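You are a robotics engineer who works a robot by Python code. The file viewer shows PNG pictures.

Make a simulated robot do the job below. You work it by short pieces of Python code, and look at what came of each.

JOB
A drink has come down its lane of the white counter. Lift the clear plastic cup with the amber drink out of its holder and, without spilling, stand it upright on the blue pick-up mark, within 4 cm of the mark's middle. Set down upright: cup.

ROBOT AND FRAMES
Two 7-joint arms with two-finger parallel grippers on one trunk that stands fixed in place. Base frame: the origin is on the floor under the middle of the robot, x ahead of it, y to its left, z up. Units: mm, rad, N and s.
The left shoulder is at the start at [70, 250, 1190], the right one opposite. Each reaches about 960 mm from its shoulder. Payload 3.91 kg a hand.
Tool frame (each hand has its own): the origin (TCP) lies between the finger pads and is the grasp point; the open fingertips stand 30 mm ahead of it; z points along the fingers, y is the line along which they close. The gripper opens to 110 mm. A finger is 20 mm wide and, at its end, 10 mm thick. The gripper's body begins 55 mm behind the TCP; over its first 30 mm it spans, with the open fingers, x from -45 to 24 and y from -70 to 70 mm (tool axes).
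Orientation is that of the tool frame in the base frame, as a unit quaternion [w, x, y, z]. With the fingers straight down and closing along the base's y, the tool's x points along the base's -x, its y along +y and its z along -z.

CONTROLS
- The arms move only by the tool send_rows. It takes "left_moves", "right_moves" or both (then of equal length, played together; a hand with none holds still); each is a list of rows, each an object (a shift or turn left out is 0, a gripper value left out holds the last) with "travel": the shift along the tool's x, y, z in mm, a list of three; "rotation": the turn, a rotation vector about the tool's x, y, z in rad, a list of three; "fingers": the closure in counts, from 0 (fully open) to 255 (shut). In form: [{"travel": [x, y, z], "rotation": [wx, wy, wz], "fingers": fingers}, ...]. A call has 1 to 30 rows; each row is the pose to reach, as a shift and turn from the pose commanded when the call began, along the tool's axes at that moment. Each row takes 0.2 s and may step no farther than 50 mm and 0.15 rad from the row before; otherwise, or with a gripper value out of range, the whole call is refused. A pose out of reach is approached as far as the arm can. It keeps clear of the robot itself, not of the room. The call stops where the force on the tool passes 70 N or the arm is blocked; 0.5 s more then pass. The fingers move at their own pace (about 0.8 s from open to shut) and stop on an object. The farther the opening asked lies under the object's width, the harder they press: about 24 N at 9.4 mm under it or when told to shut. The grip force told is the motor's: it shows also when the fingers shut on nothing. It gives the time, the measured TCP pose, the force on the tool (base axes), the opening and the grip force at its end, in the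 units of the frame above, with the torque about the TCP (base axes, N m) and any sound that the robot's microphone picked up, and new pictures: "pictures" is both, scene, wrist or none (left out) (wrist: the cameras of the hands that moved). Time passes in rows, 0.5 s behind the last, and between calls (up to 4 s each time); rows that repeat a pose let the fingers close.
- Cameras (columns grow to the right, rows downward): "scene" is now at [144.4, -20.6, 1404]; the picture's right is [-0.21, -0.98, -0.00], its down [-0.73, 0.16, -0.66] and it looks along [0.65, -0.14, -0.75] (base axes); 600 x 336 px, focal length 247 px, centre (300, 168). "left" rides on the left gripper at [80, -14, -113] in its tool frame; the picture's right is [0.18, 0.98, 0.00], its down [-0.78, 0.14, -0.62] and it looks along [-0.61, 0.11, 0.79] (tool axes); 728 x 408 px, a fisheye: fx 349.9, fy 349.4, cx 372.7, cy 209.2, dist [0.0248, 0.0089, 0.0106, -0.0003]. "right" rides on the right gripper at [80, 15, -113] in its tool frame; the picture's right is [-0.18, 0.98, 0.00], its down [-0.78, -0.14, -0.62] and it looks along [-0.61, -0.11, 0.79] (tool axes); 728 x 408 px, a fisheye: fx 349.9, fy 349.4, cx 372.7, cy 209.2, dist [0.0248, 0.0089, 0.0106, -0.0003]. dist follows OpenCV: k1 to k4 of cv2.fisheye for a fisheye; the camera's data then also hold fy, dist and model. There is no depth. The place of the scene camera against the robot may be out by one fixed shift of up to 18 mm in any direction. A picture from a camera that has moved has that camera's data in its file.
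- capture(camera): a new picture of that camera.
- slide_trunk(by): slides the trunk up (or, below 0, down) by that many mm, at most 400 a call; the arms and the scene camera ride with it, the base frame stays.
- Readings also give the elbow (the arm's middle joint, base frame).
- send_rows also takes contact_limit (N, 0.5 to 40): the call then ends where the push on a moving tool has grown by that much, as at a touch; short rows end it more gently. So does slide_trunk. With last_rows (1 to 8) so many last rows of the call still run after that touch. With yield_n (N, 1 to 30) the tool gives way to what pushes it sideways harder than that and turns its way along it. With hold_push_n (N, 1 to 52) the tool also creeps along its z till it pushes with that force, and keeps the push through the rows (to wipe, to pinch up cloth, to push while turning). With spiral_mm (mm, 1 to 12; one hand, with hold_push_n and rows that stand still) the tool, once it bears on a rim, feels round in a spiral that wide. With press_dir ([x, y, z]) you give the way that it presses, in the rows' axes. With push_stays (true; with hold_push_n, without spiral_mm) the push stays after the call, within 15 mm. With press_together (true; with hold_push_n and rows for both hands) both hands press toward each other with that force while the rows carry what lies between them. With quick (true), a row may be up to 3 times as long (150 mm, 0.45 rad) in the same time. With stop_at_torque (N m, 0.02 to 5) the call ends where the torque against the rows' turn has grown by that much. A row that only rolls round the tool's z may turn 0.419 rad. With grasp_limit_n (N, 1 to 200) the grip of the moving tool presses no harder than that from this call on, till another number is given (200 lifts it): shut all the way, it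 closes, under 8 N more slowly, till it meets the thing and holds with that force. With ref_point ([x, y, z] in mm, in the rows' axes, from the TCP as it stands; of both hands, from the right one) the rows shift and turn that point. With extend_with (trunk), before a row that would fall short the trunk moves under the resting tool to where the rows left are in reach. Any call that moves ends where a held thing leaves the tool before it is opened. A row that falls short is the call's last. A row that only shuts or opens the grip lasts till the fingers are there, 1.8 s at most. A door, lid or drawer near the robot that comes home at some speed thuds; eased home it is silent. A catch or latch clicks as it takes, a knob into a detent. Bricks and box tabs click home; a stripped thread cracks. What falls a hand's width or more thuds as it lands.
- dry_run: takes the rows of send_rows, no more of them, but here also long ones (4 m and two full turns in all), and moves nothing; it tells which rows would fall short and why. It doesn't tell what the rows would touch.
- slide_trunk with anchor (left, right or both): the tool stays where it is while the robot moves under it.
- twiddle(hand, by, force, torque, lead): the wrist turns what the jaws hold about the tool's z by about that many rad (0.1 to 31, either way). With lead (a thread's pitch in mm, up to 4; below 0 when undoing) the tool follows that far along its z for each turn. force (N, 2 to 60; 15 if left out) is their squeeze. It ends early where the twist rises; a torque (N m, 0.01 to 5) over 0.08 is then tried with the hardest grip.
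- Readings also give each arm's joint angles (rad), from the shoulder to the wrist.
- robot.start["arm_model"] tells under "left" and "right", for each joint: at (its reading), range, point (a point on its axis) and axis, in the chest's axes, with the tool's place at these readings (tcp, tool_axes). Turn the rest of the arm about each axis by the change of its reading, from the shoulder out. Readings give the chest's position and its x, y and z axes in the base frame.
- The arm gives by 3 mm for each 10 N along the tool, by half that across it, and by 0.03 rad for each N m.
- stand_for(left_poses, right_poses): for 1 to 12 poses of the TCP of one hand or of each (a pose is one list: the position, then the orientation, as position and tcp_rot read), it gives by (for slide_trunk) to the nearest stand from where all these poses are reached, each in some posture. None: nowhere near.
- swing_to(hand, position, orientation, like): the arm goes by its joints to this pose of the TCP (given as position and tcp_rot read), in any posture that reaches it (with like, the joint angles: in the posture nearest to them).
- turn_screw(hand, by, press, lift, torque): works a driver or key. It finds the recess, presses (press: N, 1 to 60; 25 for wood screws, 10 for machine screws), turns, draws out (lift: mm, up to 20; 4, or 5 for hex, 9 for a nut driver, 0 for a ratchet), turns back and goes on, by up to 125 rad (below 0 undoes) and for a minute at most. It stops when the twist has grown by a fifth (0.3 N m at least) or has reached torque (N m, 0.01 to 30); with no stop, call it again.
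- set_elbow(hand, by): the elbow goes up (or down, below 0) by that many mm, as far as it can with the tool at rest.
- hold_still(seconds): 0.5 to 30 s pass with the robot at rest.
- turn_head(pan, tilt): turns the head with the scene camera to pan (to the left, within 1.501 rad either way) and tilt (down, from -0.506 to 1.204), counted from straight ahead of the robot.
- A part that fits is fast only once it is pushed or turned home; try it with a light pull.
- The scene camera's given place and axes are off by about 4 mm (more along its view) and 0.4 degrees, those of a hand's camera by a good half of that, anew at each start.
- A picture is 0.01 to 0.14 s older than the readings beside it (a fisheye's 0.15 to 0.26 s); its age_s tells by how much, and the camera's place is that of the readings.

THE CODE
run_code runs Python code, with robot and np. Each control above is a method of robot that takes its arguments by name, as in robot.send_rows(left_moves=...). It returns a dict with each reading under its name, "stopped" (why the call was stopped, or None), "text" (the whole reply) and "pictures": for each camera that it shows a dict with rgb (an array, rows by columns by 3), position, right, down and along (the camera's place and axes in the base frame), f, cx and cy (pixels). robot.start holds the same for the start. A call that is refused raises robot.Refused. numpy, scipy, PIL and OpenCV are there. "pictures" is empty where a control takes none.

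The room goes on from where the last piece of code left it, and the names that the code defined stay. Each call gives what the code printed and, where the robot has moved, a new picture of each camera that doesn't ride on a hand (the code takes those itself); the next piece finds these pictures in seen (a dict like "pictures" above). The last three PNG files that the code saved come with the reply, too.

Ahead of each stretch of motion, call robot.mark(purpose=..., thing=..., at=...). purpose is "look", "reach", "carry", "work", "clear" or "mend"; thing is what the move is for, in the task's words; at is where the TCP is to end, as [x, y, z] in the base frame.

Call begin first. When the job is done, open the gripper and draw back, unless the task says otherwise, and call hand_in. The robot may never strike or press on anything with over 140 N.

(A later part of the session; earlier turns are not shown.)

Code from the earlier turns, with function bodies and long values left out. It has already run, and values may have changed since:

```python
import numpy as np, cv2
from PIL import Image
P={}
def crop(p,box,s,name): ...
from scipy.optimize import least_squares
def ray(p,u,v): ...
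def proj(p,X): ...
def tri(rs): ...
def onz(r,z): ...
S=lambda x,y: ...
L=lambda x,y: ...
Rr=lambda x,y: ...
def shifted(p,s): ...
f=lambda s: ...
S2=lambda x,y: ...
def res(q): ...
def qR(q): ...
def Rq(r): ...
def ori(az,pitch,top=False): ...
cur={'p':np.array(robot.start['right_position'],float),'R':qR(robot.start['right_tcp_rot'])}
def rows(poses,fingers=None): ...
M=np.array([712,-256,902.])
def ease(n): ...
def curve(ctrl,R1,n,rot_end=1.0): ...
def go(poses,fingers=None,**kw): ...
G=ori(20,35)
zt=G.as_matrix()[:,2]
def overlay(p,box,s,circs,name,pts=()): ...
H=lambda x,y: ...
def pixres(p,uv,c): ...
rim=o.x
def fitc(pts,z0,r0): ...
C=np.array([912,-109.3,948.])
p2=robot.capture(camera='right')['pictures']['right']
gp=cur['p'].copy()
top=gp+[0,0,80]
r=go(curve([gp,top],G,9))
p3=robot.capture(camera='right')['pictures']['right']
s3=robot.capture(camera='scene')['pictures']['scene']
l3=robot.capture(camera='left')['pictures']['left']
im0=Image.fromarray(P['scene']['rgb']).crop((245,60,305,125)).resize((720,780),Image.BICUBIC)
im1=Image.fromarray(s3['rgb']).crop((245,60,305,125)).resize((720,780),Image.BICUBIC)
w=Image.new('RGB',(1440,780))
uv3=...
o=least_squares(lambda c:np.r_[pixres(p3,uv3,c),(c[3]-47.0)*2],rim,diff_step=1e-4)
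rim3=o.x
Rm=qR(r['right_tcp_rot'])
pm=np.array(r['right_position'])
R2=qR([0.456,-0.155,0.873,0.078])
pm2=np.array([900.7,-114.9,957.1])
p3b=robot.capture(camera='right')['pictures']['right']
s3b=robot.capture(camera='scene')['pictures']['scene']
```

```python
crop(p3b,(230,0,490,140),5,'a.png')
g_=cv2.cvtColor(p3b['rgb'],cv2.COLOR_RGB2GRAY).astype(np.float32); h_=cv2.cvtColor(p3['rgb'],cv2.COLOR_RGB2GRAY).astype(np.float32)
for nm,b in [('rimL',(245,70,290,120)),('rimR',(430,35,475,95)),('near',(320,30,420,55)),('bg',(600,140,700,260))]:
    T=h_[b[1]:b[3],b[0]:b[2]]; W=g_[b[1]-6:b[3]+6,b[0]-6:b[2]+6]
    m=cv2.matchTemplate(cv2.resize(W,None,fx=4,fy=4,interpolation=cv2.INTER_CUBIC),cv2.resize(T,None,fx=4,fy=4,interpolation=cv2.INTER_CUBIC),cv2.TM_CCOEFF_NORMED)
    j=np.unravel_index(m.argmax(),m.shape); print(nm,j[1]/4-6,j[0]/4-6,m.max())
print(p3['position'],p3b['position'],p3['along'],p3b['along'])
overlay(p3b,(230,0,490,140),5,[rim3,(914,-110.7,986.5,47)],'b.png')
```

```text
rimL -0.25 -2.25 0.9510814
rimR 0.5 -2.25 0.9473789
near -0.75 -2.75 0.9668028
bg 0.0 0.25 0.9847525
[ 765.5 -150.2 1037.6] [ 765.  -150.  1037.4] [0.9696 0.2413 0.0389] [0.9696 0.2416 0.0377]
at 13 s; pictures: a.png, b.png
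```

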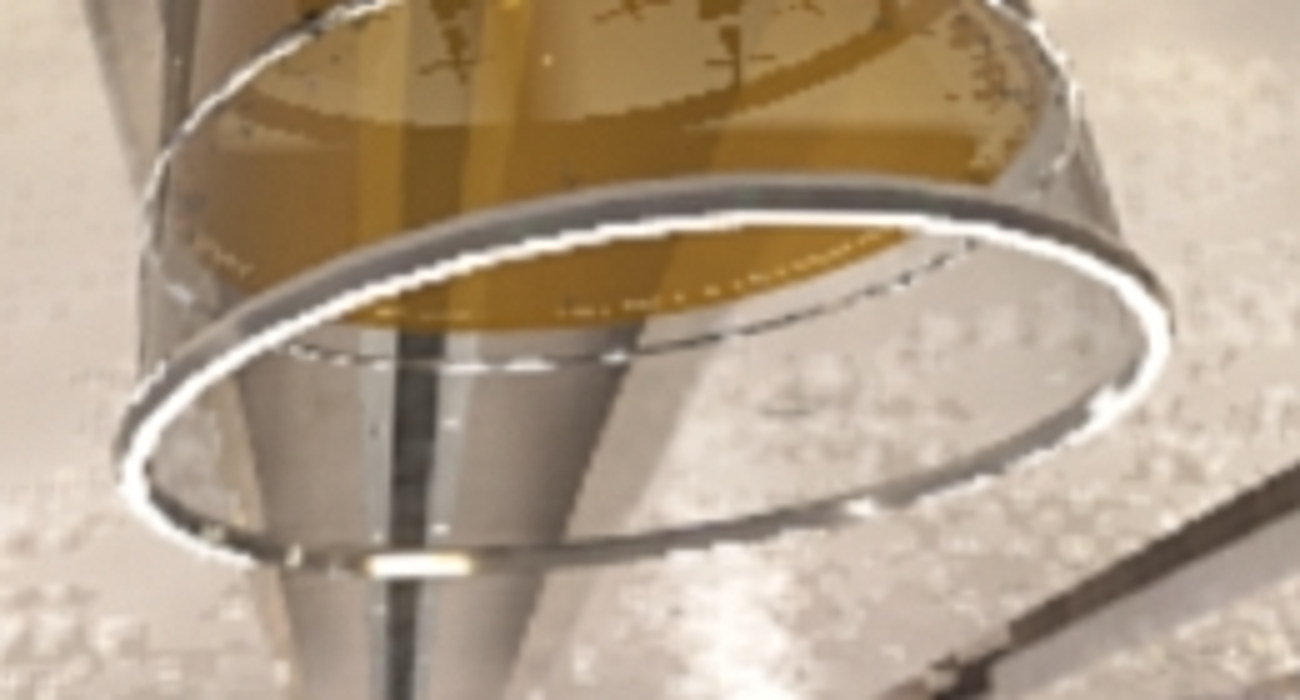

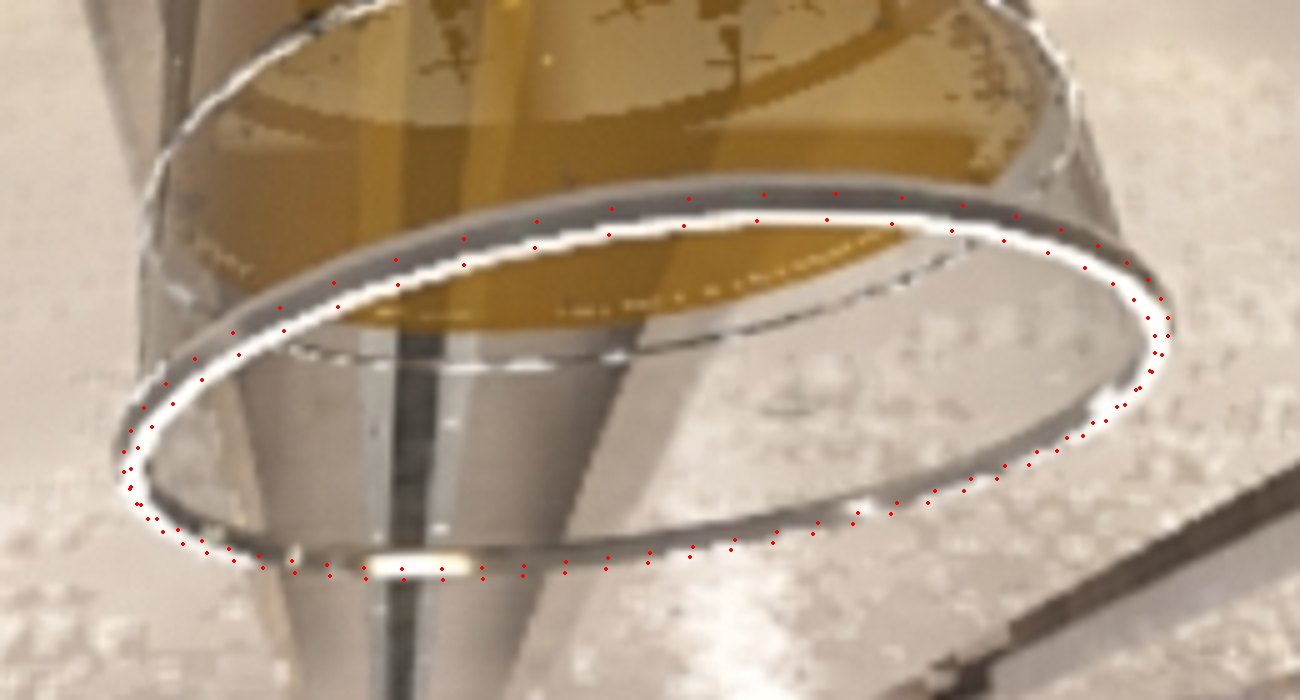

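```python
C=np.array([914.5,-111.0,946.]); g=C-16*zt
robot.mark(purpose='mend',thing='clear plastic cup with the amber drink',at=[float(v) for v in g])
r=go([(cur['p'],cur['R'])],0)
if r['right_finger_gap']>108:
    r=go(curve([cur['p'],g],G,7),0)
    p4o=robot.capture(camera='right')['pictures']['right']
    if r['stopped'] is None and np.linalg.norm(r['right_ft_force'])<2.5:
        r=go([(cur['p'],G)],255,grasp_limit_n=20)
p4=robot.capture(camera='right')['pictures']['right']
crop(p4,(0,0,728,408),2,'a.png')
```

```text
time: 14.2
left_position: [490.9, 102.9, 1201.2]
left_tcp_rot: [-0.001, -0.001, 1.0, 0.001]
left_ft_force: [0.0, -0.3, 0.2]
left_mean force: [-0.09, -0.24, -0.02]
left_moment: [0.02, 0.0, -0.01]
left_finger_gap: 109.7
left_gripper_force: 0.2
left_joint angles: [1.772, 0.552, -1.255, 1.888, 1.878, -1.908, 1.415]
left_elbow: [411.4, 444.2, 1266.0]
right_position: [900.2, -116.1, 1037.8]
right_tcp_rot: [0.453, -0.157, 0.874, 0.078]
right_ft_force: [0.0, -0.5, 0.2]
right_mean force: [-0.1, 0.01, 0.0]
right_moment: [0.01, 0.0, 0.04]
right_finger_gap: 110.0
right_gripper_force: 0.0
right_joint angles: [1.326, 0.354, -1.176, 1.061, -2.253, 0.805, -2.752]
right_elbow: [442.0, -370.8, 1103.5]
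right joints allow a turn about the tool's z of: [6.283, -0.349]
trunk travel left (down, up): [-624.0, 316.0]
chest position: [4.6, 0.2, 1188.9]
chest axes: [[1.0, 0.0, -0.0046], [0.0, 1.0, -0.0001], [0.0046, 0.0001, 1.0]]
head pan, tilt: [-0.209, 0.845]
time: 16.0
left_position: [490.9, 102.9, 1201.2]
left_tcp_rot: [-0.001, -0.001, 1.0, 0.0]
left_ft_force: [-0.7, 0.7, 0.6]
left_moment: [-0.03, -0.02, 0.0]
left_finger_gap: 109.7
left_gripper_force: 0.1
left_joint angles: [1.772, 0.552, -1.255, 1.888, 1.878, -1.908, 1.415]
left_elbow: [411.4, 444.2, 1266.0]
right_position: [900.5, -114.3, 955.7]
right_tcp_rot: [0.454, -0.152, 0.874, 0.08]
right_ft_force: [0.7, 0.1, 0.0]
right_moment: [0.0, 0.01, -0.01]
right_finger_gap: 110.0
right_gripper_force: 0.1
right_joint angles: [1.232, 0.332, -1.213, 0.997, -2.313, 0.675, -2.721]
right_elbow: [436.1, -362.7, 1064.5]
right joints allow a turn about the tool's z of: [6.283, -1.222]
trunk travel left (down, up): [-624.0, 316.0]
chest position: [4.6, 0.2, 1188.9]
chest axes: [[1.0, 0.0, -0.0046], [0.0, 1.0, -0.0001], [0.0046, 0.0001, 1.0]]
head pan, tilt: [-0.209, 0.845]
time: 17.5
left_position: [491.0, 102.9, 1201.2]
left_tcp_rot: [-0.001, -0.001, 1.0, 0.0]
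left_ft_force: [-1.0, 0.0, 0.0]
left_mean force: [0.01, -0.04, -0.15]
left_moment: [0.02, 0.01, 0.01]
left_finger_gap: 109.7
left_gripper_force: 0.1
left_joint angles: [1.773, 0.552, -1.255, 1.888, 1.878, -1.908, 1.415]
left_elbow: [411.4, 444.2, 1266.0]
right_position: [902.1, -114.9, 954.2]
right_tcp_rot: [0.456, -0.153, 0.873, 0.078]
right_ft_force: [0.1, -2.1, 1.1]
right_mean force: [-0.15, -0.11, 0.09]
right_moment: [-0.24, -0.01, 0.04]
right_finger_gap: 82.1
right_gripper_force: 18.9
right_joint angles: [1.232, 0.332, -1.213, 0.997, -2.316, 0.672, -2.721]
right_elbow: [436.1, -362.7, 1064.5]
right joints allow a turn about the tool's z of: [6.283, -1.222]
trunk travel left (down, up): [-624.0, 316.0]
chest position: [4.7, 0.3, 1189.0]
chest axes: [[1.0, 0.0, -0.0047], [0.0, 1.0, -0.0001], [0.0047, 0.0001, 1.0]]
head pan, tilt: [-0.209, 0.845]
at 18 s; pictures: scene, a.png
```

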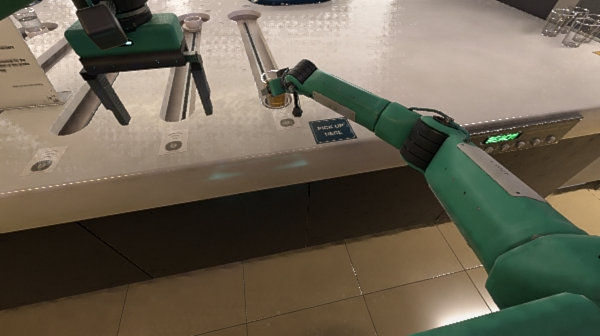

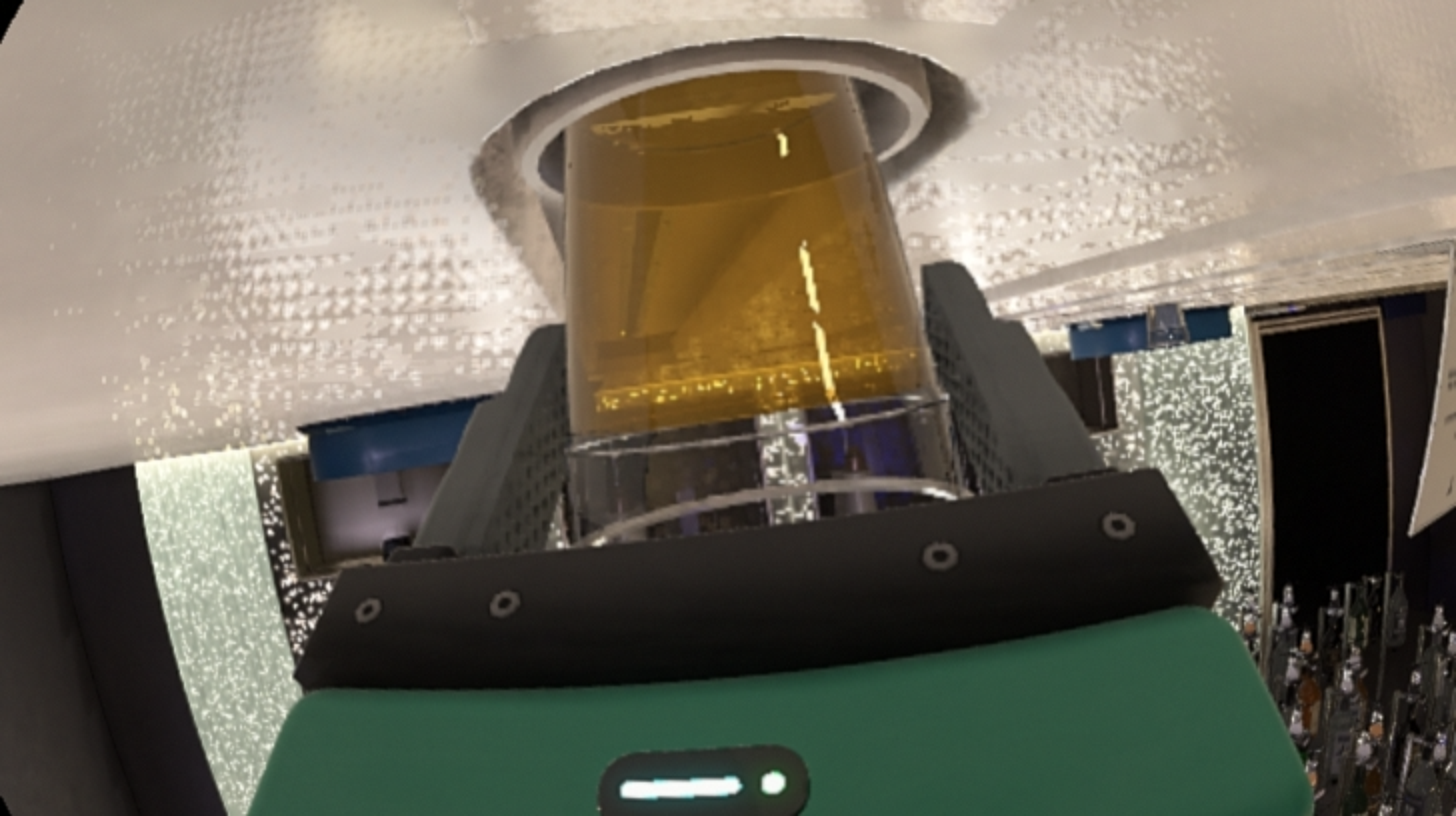

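```python
def show(r):
    print({k:v for k,v in r.items() if k.startswith('right') and 'joint' not in k or k in('stopped','time') or 'sound' in k})
def go(poses,fingers=None,**kw):
    r=robot.send_rows(right_moves=rows(poses,fingers),**kw)
    if r['stopped'] is None: cur['p'],cur['R']=poses[-1][0].copy(),poses[-1][1]
    else: cur['p'],cur['R']=np.array(r['right_position'],float),qR(r['right_tcp_rot'])
    print('\n'.join(l for l in r['text'].split('\n') if not l.startswith(('left','chest','trunk','head')))); return r
gp=cur['p'].copy()
place=np.r_[gp[:2]+M[:2]-C[:2],gp[2]+40]
robot.mark(purpose='carry',thing='clear plastic cup with the amber drink',at=[float(v) for v in place])
ps=curve([gp,gp+[0,0,12]],G,4)
r=go(ps+[ps[-1]]*2)
p5=robot.capture(camera='right')['pictures']['right']
crop(p5,(0,0,728,408),2,'a.png')
```

```text
time: 18.9
right_position: [903.1, -114.1, 966.9]
right_tcp_rot: [0.456, -0.152, 0.873, 0.081]
right_ft_force: [-0.8, 0.1, -3.8]
right_mean force: [0.01, -0.57, -3.62]
right_moment: [-0.05, 0.08, -0.02]
right_finger_gap: 81.4
right_gripper_force: 17.9
right_joint angles: [1.246, 0.337, -1.211, 1.009, -2.304, 0.689, -2.719]
right_elbow: [436.6, -362.9, 1071.6]
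right joints allow a turn about the tool's z of: [6.283, -1.222]
at 19 s; pictures: scene, a.png
```

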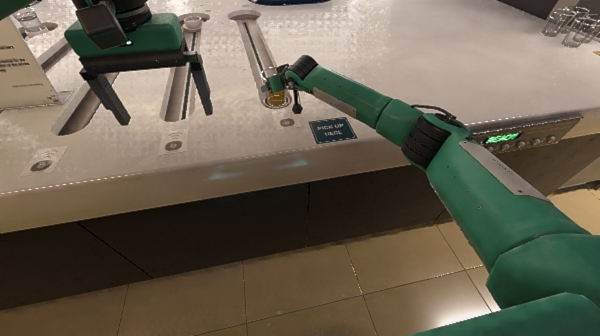

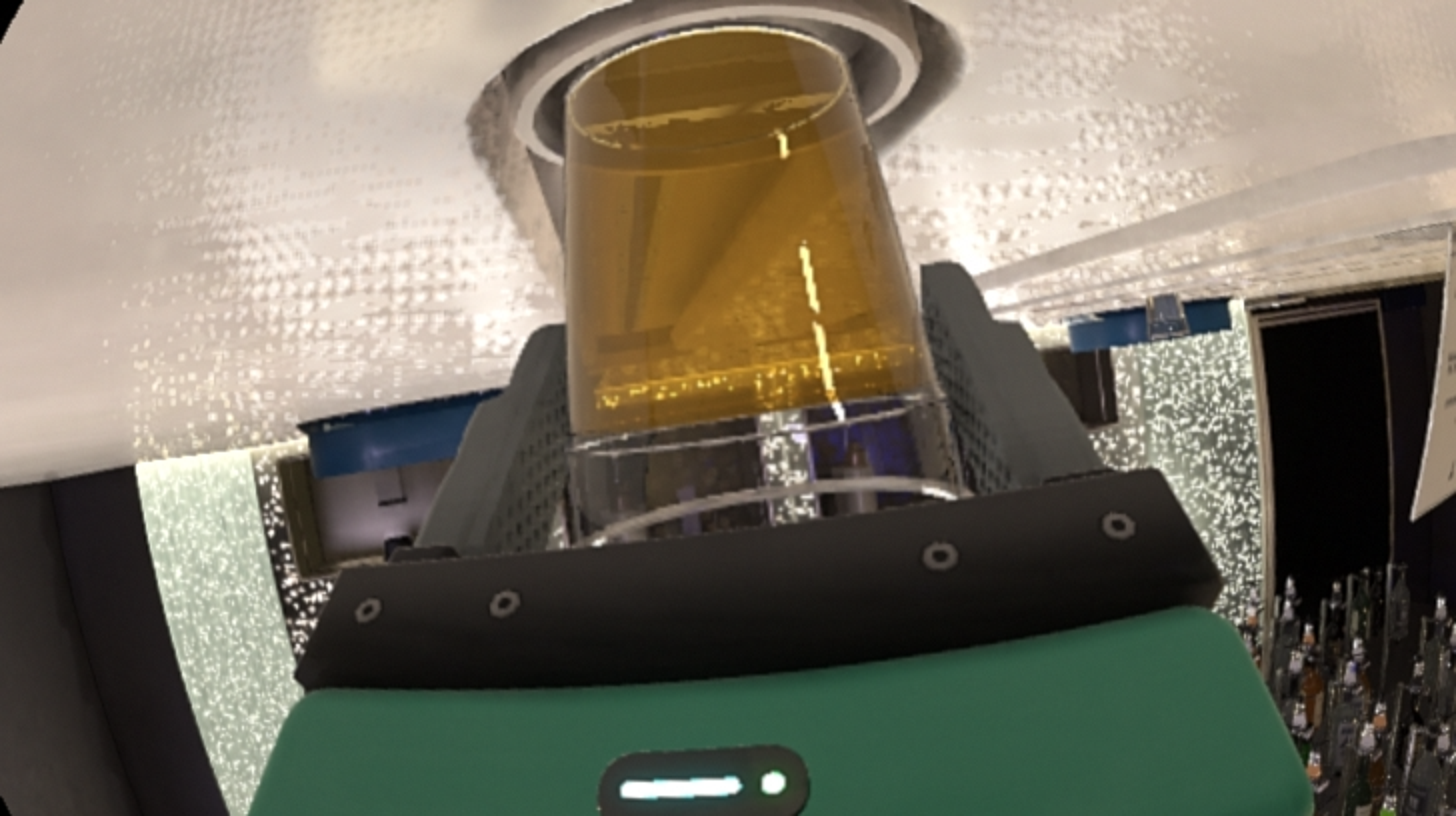

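```python
p5b=robot.capture(camera='right')['pictures']['right']
def shifts(pa,pb,boxes):
    h_=cv2.cvtColor(pa['rgb'],cv2.COLOR_RGB2GRAY).astype(np.float32); g_=cv2.cvtColor(pb['rgb'],cv2.COLOR_RGB2GRAY).astype(np.float32)
    for nm,b in boxes:
        T=h_[b[1]:b[3],b[0]:b[2]]; W=g_[b[1]-8:b[3]+8,b[0]-8:b[2]+8]
        m=cv2.matchTemplate(cv2.resize(W,None,fx=4,fy=4,interpolation=cv2.INTER_CUBIC),cv2.resize(T,None,fx=4,fy=4,interpolation=cv2.INTER_CUBIC),cv2.TM_CCOEFF_NORMED)
        j=np.unravel_index(m.argmax(),m.shape); print(nm,j[1]/4-8,j[0]/4-8,round(float(m.max()),2))
bx=[('rim',(300,235,470,262)),('ridge',(290,195,460,230)),('hl',(390,115,425,205)),('foot',(295,40,425,70))]
shifts(p4,p5,bx); print(); shifts(p5,p5b,bx)
foot=np.array([(567,100),(585,68),(640,38),(720,27),(790,37),(840,65),(845,90),(790,130),(700,150),(620,147),(580,128)])/2
o=least_squares(lambda c:np.r_[pixres(p5,foot,c),(c[0]-915.5)*.5],[915,-111,898,32],diff_step=1e-4);print(o.x,o.fun.round(1))
overlay(p5b,(240,0,520,290),4,[o.x,(915.5,-110.5,998.5,47)],'a.png')
```

```text
rim 0.5 -0.5 0.93
ridge 0.0 -0.25 0.95
hl 0.0 -0.5 0.95
foot -0.5 -0.25 0.49

rim 0.0 0.0 1.0
ridge 0.0 0.0 1.0
hl 0.0 0.0 1.0
foot 0.0 0.0 1.0
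[ 915.59812729 -111.43030012  897.82487652   32.69547415] [1.  2.4 3.1 0.5 2.5 2.1 2.  2.5 1.5 0.  2.7 0. ]
at 19 s; pictures: a.png
```

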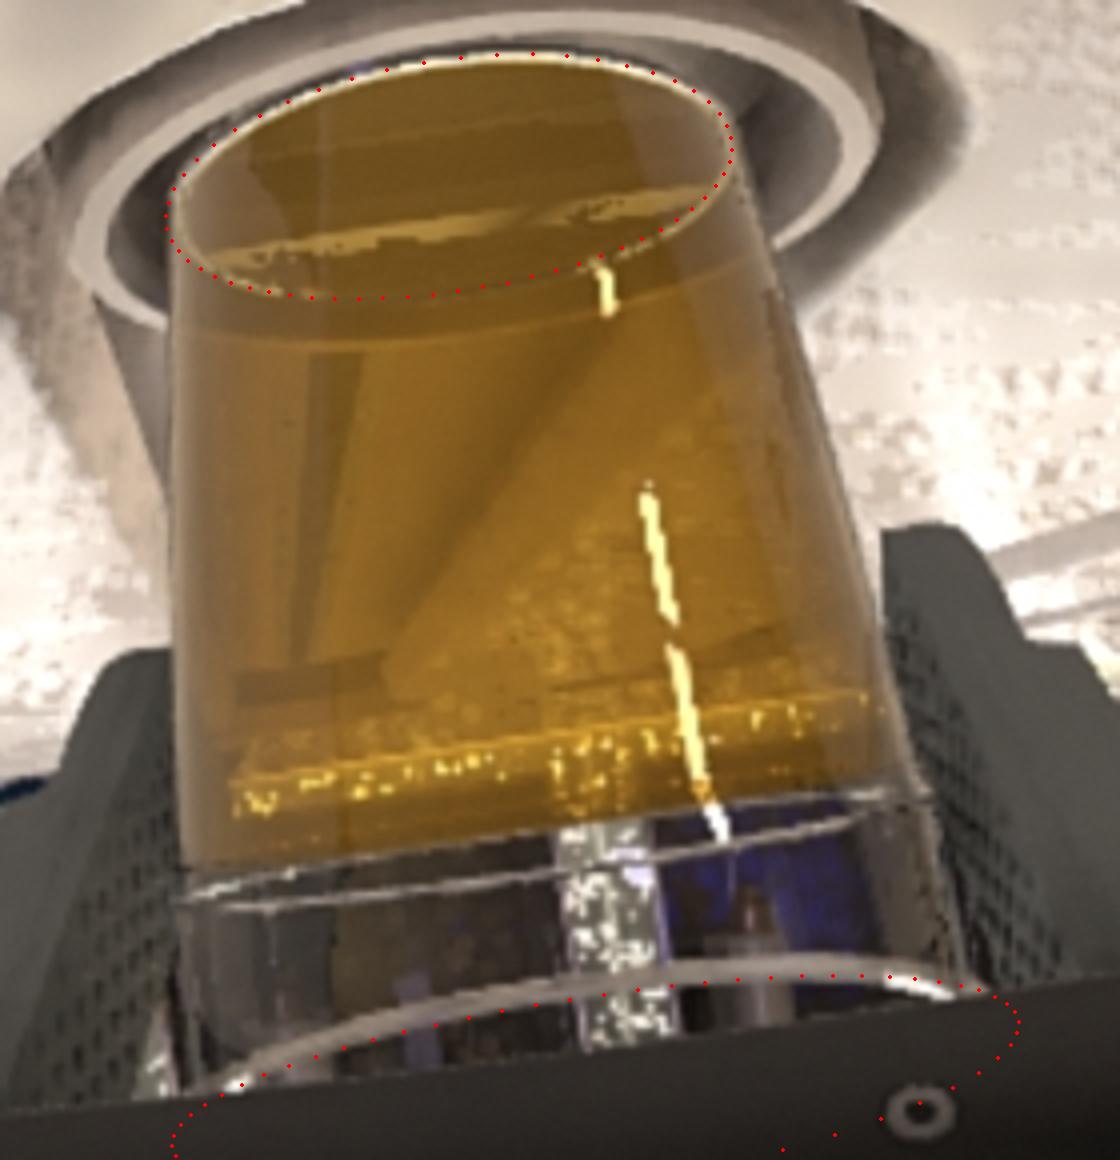

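```python
off=np.array([915.6-903.1,-111.2+114.1])
T=np.r_[M[:2]-off,980.]
p0=cur['p'].copy(); up=np.array([0,0,1.])
ps=curve([p0,p0+25*up,p0+42*up,T+28*up,T+18*up,T],G,20)
print(np.round([p for p,_ in ps]))
d=robot.dry_run(right_moves=rows(ps))['text']; print(d)
if 'every row' in d:
    robot.mark(purpose='carry',thing='clear plastic cup with the amber drink',at=[float(T[0]),float(T[1]),972.])
    r=go(ps+[ps[-1]])
    p6=robot.capture(camera='right')['pictures']['right']
    crop(p6,(0,0,728,408),2,'a.png'); shifts(p5,p6,bx)
    s6=robot.capture(camera='scene')['pictures']['scene']
    crop(s6,(260,60,390,165),8,'b.png')
    l6=robot.capture(camera='left')['pictures']['left']
    crop(l6,(0,100,220,280),5,'c.png')
```

```text
[[ 902. -115.  969.]
 [ 902. -116.  975.]
 [ 898. -118.  982.]
 [ 890. -124.  989.]
 [ 879. -132.  993.]
 [ 866. -141.  996.]
 [ 852. -151.  998.]
 [ 836. -162. 1000.]
 [ 820. -174. 1001.]
 [ 803. -186. 1002.]
 [ 787. -197. 1002.]
 [ 770. -209. 1002.]
 [ 755. -220. 1001.]
 [ 740. -230. 1000.]
 [ 727. -239.  998.]
 [ 716. -247.  996.]
 [ 706. -254.  993.]
 [ 701. -258.  987.]
 [ 700. -259.  982.]
 [ 700. -259.  980.]]
every row is in reach
time: 23.9
right_position: [699.4, -258.7, 980.7]
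right_tcp_rot: [0.456, -0.151, 0.873, 0.081]
right_ft_force: [-0.2, -0.4, -4.2]
right_moment: [-0.04, 0.12, 0.01]
right_finger_gap: 81.4
right_gripper_force: 18.0
right_joint angles: [1.04, 0.967, -1.138, 1.868, -2.403, 0.81, -2.452]
right_elbow: [283.4, -568.0, 1070.8]
right joints allow a turn about the tool's z of: [6.283, -1.571]
rim 4.5 0.0 0.7
ridge 8.0 -1.5 0.61
hl 2.5 0.5 0.81
foot 1.0 -1.25 0.67
at 24 s; pictures: scene, a.png, b.png, c.png
```

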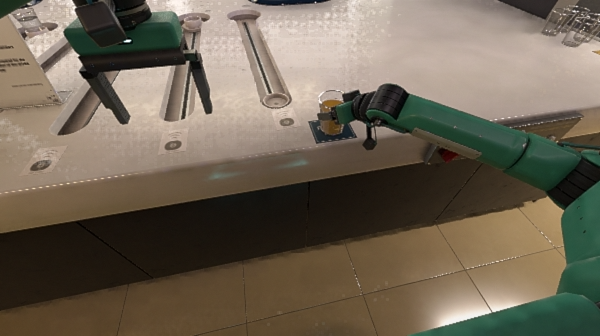

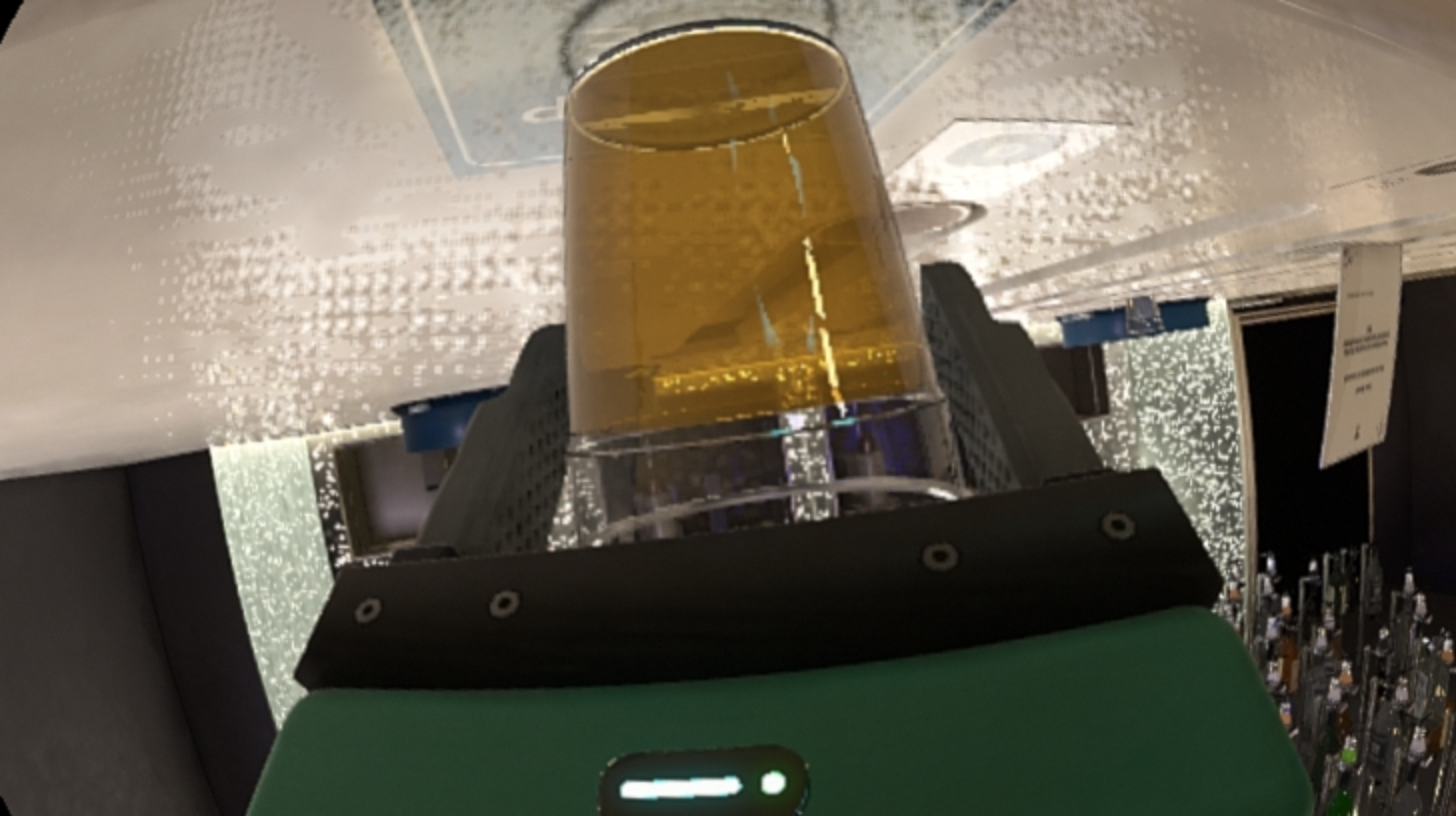

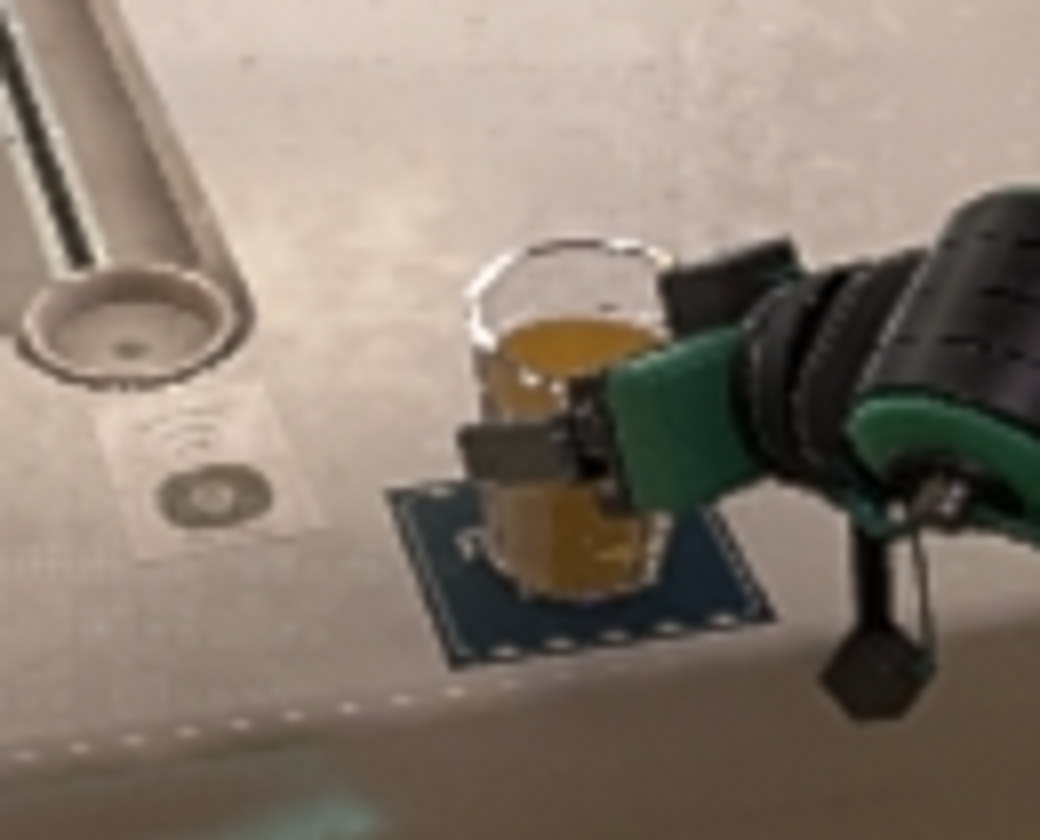

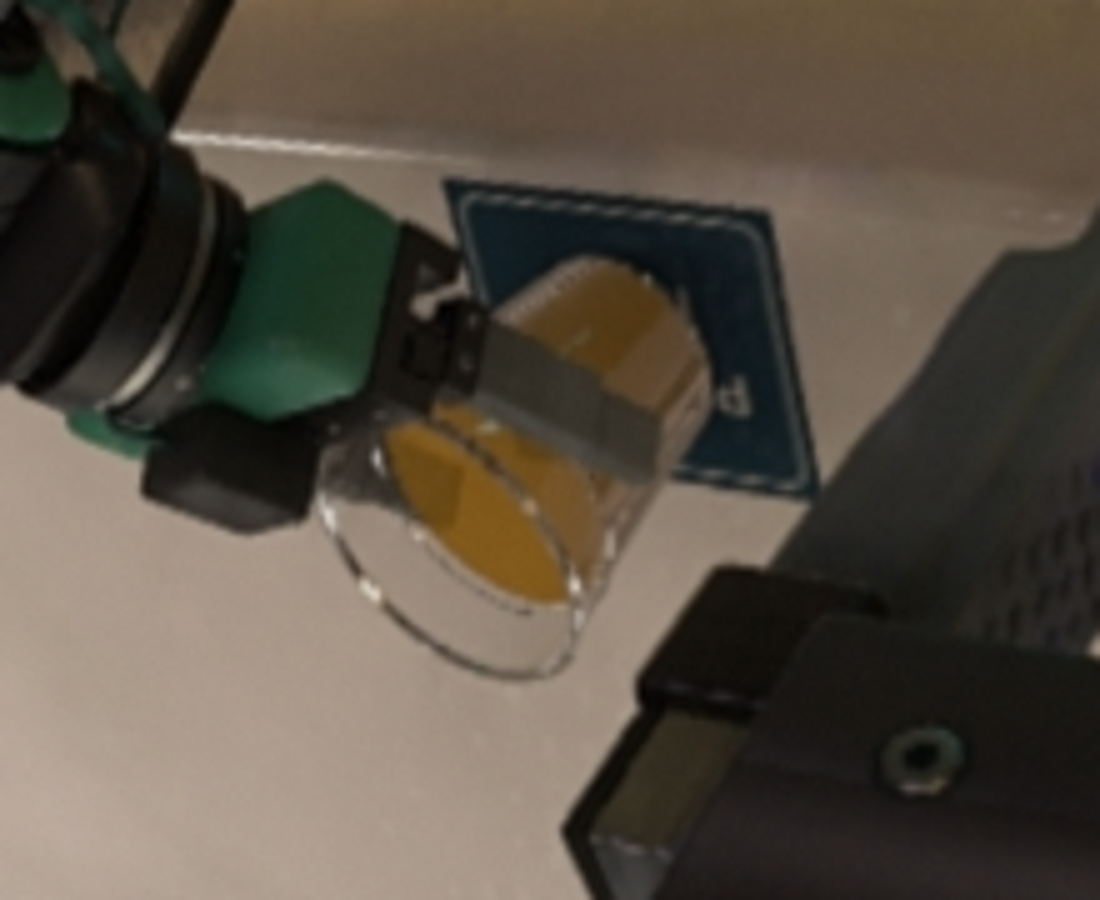

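```python
p0=cur['p'].copy()
ps=[(p0-up*d,G) for d in [2.5,5,7,9,11,13,15]]
r=go(ps,contact_limit=3)
p7=robot.capture(camera='right')['pictures']['right']
crop(p7,(0,0,728,408),2,'a.png')
```

```text
time: 25.4
right_position: [698.2, -257.7, 974.0]
right_tcp_rot: [0.455, -0.153, 0.874, 0.082]
right_ft_force: [0.3, -0.9, -1.2]
right_moment: [-0.01, 0.04, -0.01]
right_finger_gap: 81.4
right_gripper_force: 17.7
right_joint angles: [1.03, 0.965, -1.14, 1.862, -2.417, 0.799, -2.449]
right_elbow: [282.6, -567.0, 1070.3]
right joints allow a turn about the tool's z of: [6.283, -1.571]
stopped in row 5 (right hand): the force on the tool changed by as much as was asked; the commanded pose now lies on the row's line, as far along as the tool got
at 25 s; pictures: scene, a.png
```

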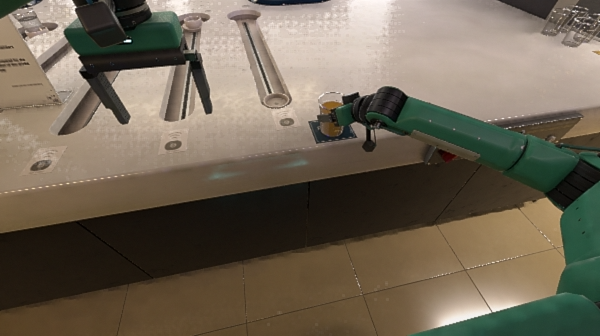

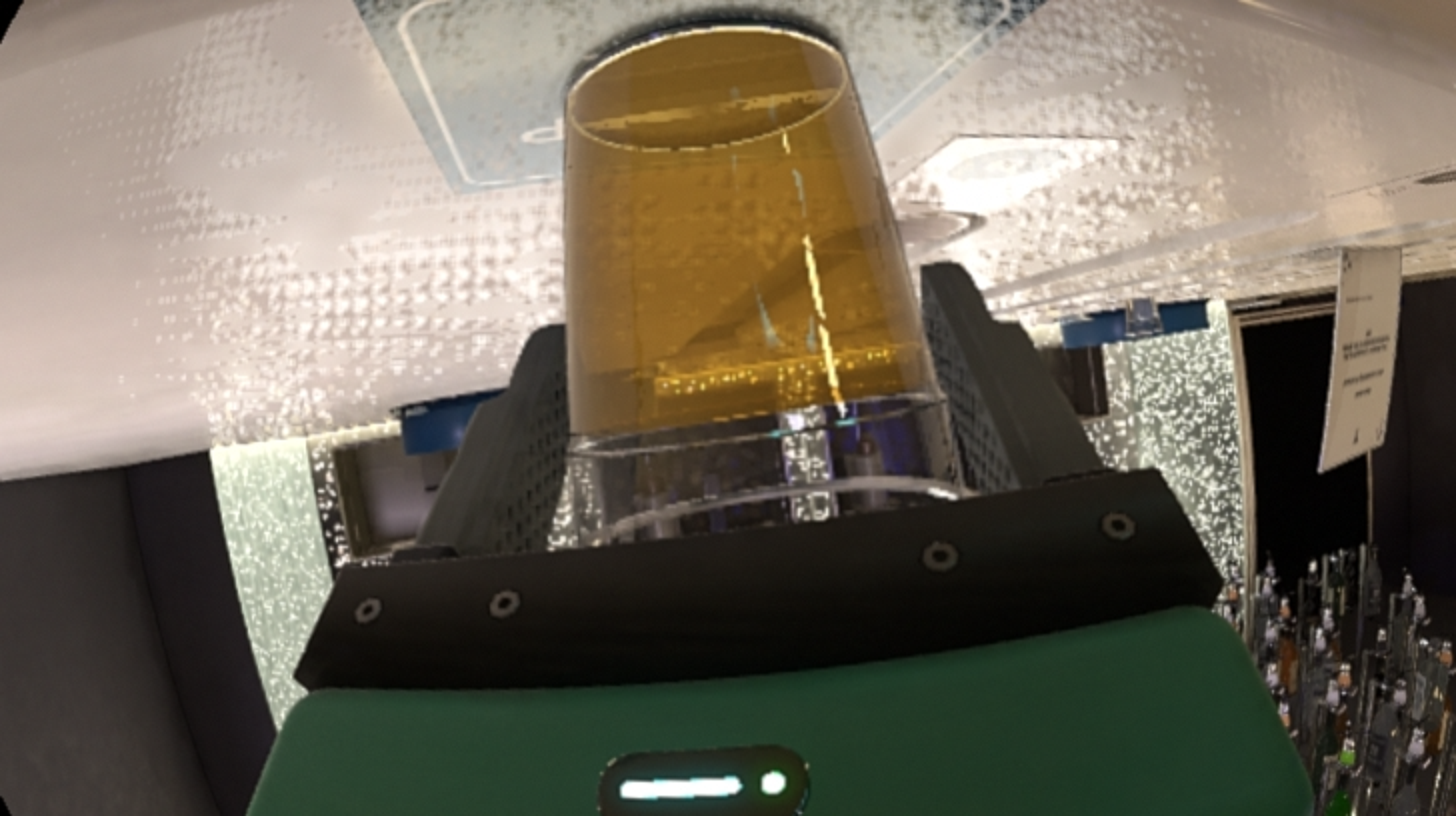

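```python
p0=cur['p'].copy(); end=p0-130*zt+20*up
ps=[(p0,cur['R'])]+curve([p0,p0-80*zt,end],cur['R'],8)
print(robot.dry_run(right_moves=rows(ps,0))['text'])
robot.mark(purpose='clear',thing='clear plastic cup with the amber drink',at=[float(v) for v in end])
r=go(ps,0)
p8=robot.capture(camera='right')['pictures']['right']
l8=robot.capture(camera='left')['pictures']['left']
s8=robot.capture(camera='scene')['pictures']['scene']
crop(p8,(0,0,728,408),2,'a.png')
overlay(l8,(40,110,200,260),6,[(M[0],M[1],903,33),(M[0],M[1],1004,47)],'b.png',pts=[M])
crop(s8,(240,60,380,165),8,'c.png')
```

```text
every row is in reach
time: 27.9
right_position: [599.4, -292.9, 1068.4]
right_tcp_rot: [0.455, -0.151, 0.874, 0.081]
right_ft_force: [0.2, -0.4, 0.4]
right_moment: [-0.02, 0.0, -0.03]
right_finger_gap: 109.9
right_gripper_force: 0.2
right_joint angles: [1.094, 1.234, -1.049, 2.187, -2.238, 0.916, -2.416]
right_elbow: [207.7, -620.4, 1127.5]
right joints allow a turn about the tool's z of: [6.283, -0.698]
at 28 s; pictures: scene, a.png, b.png, c.png
```

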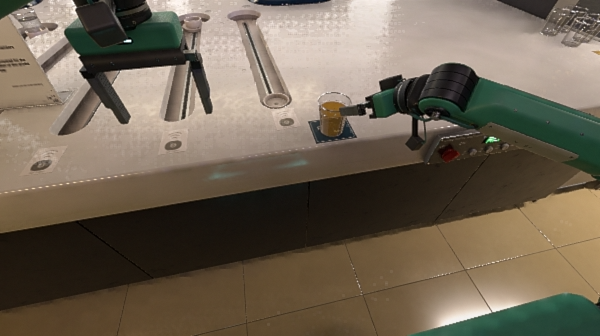

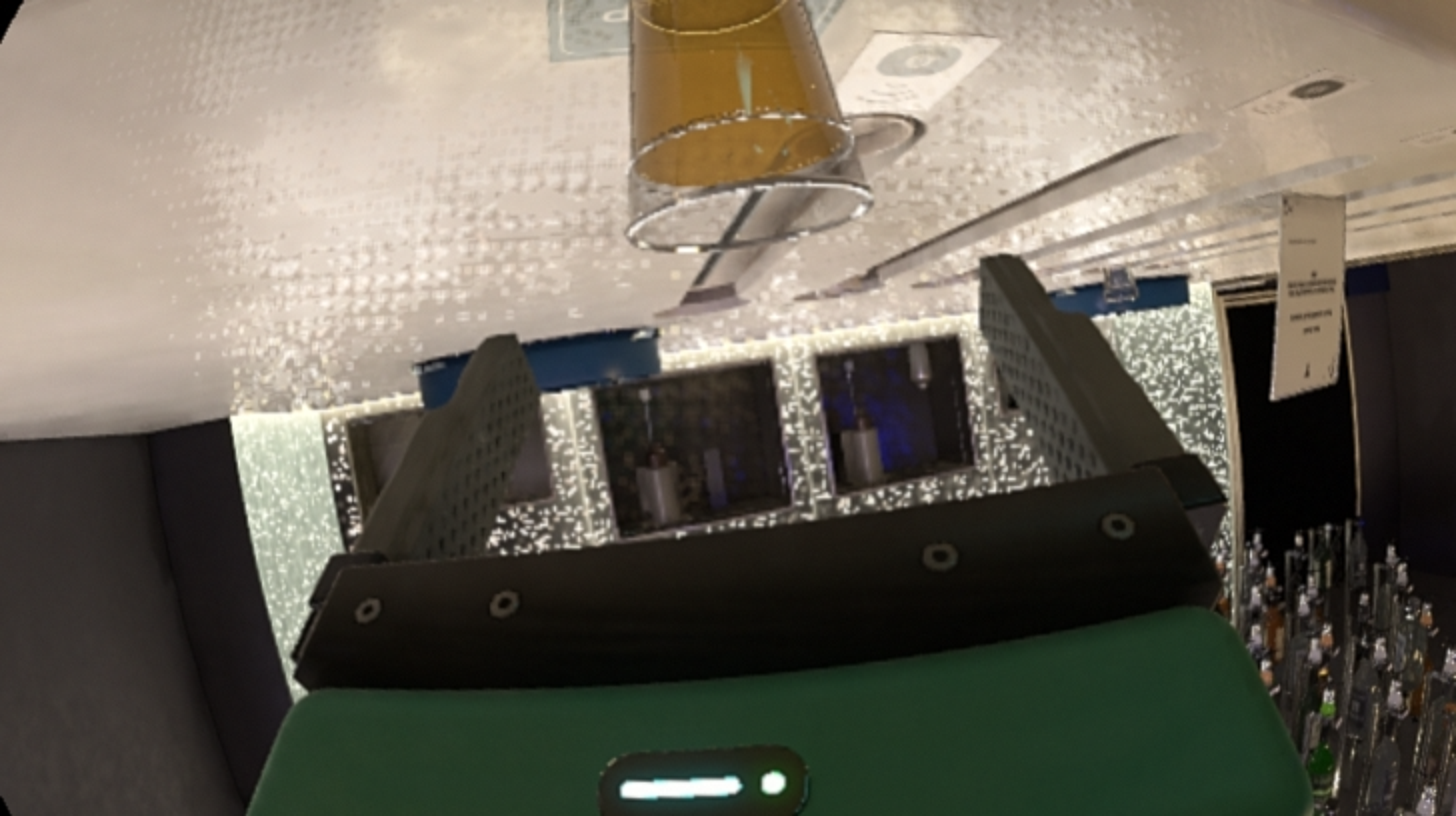

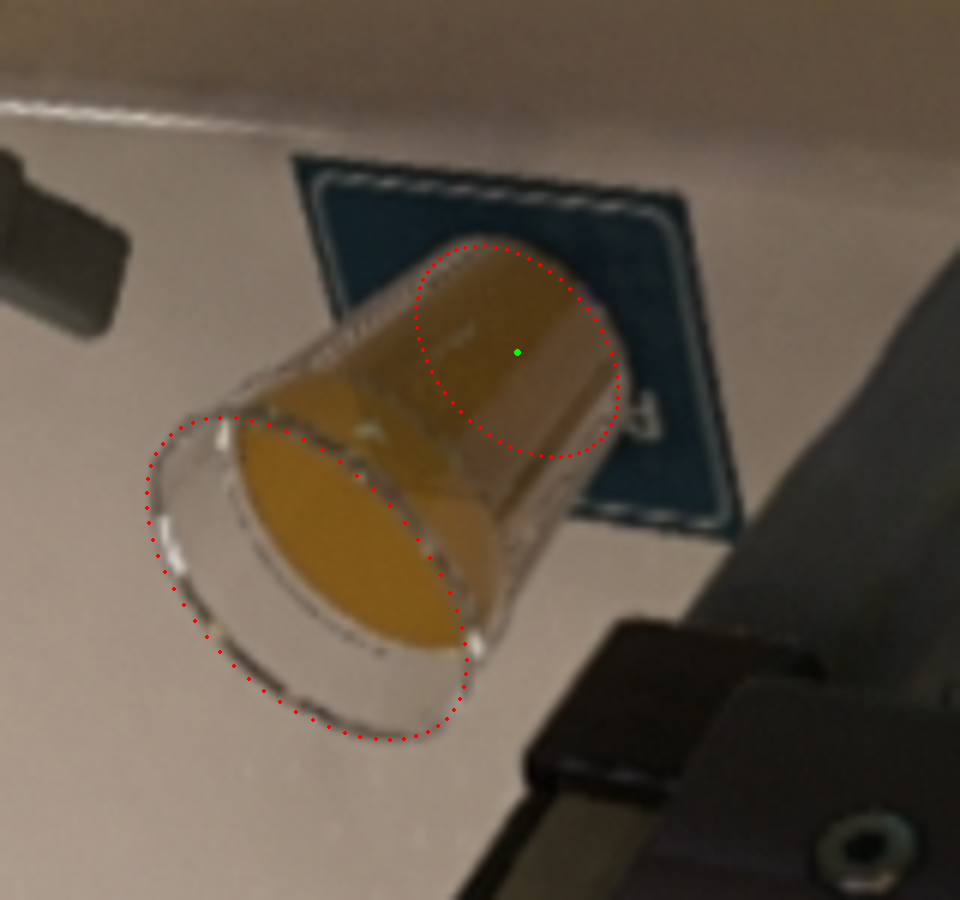

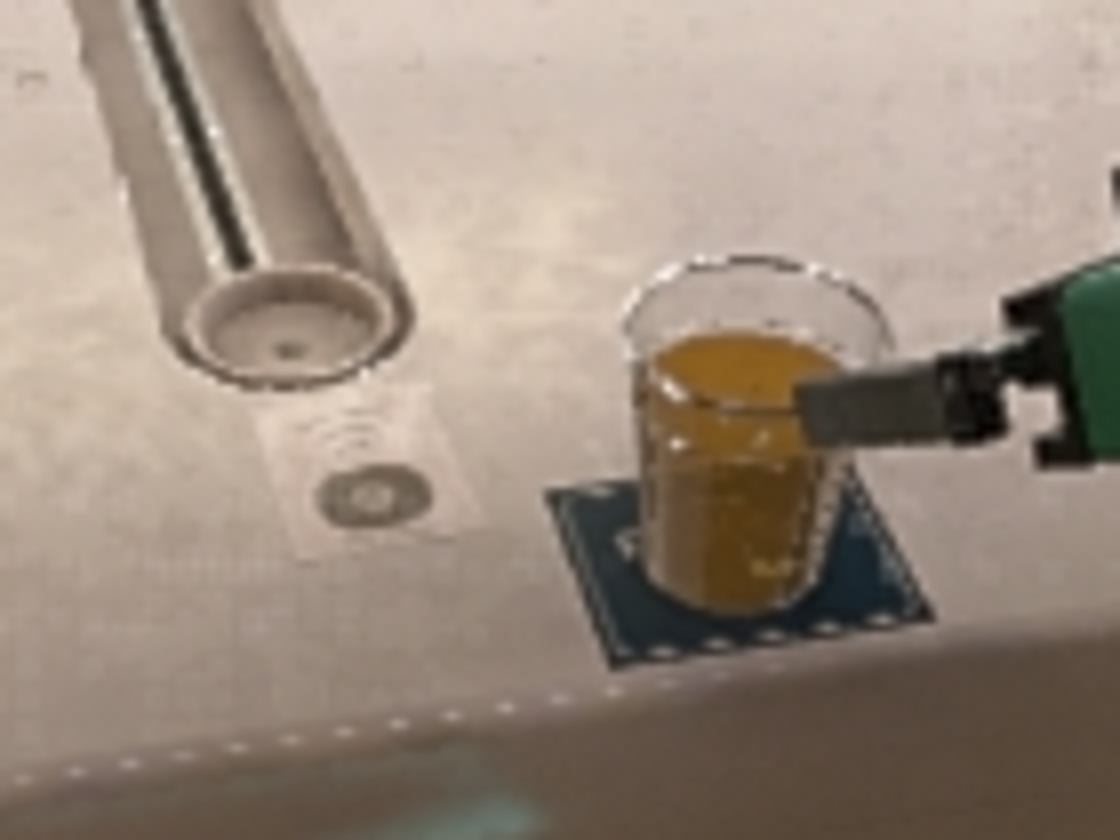

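Request:
hand_in()

```text
Handed in.
```

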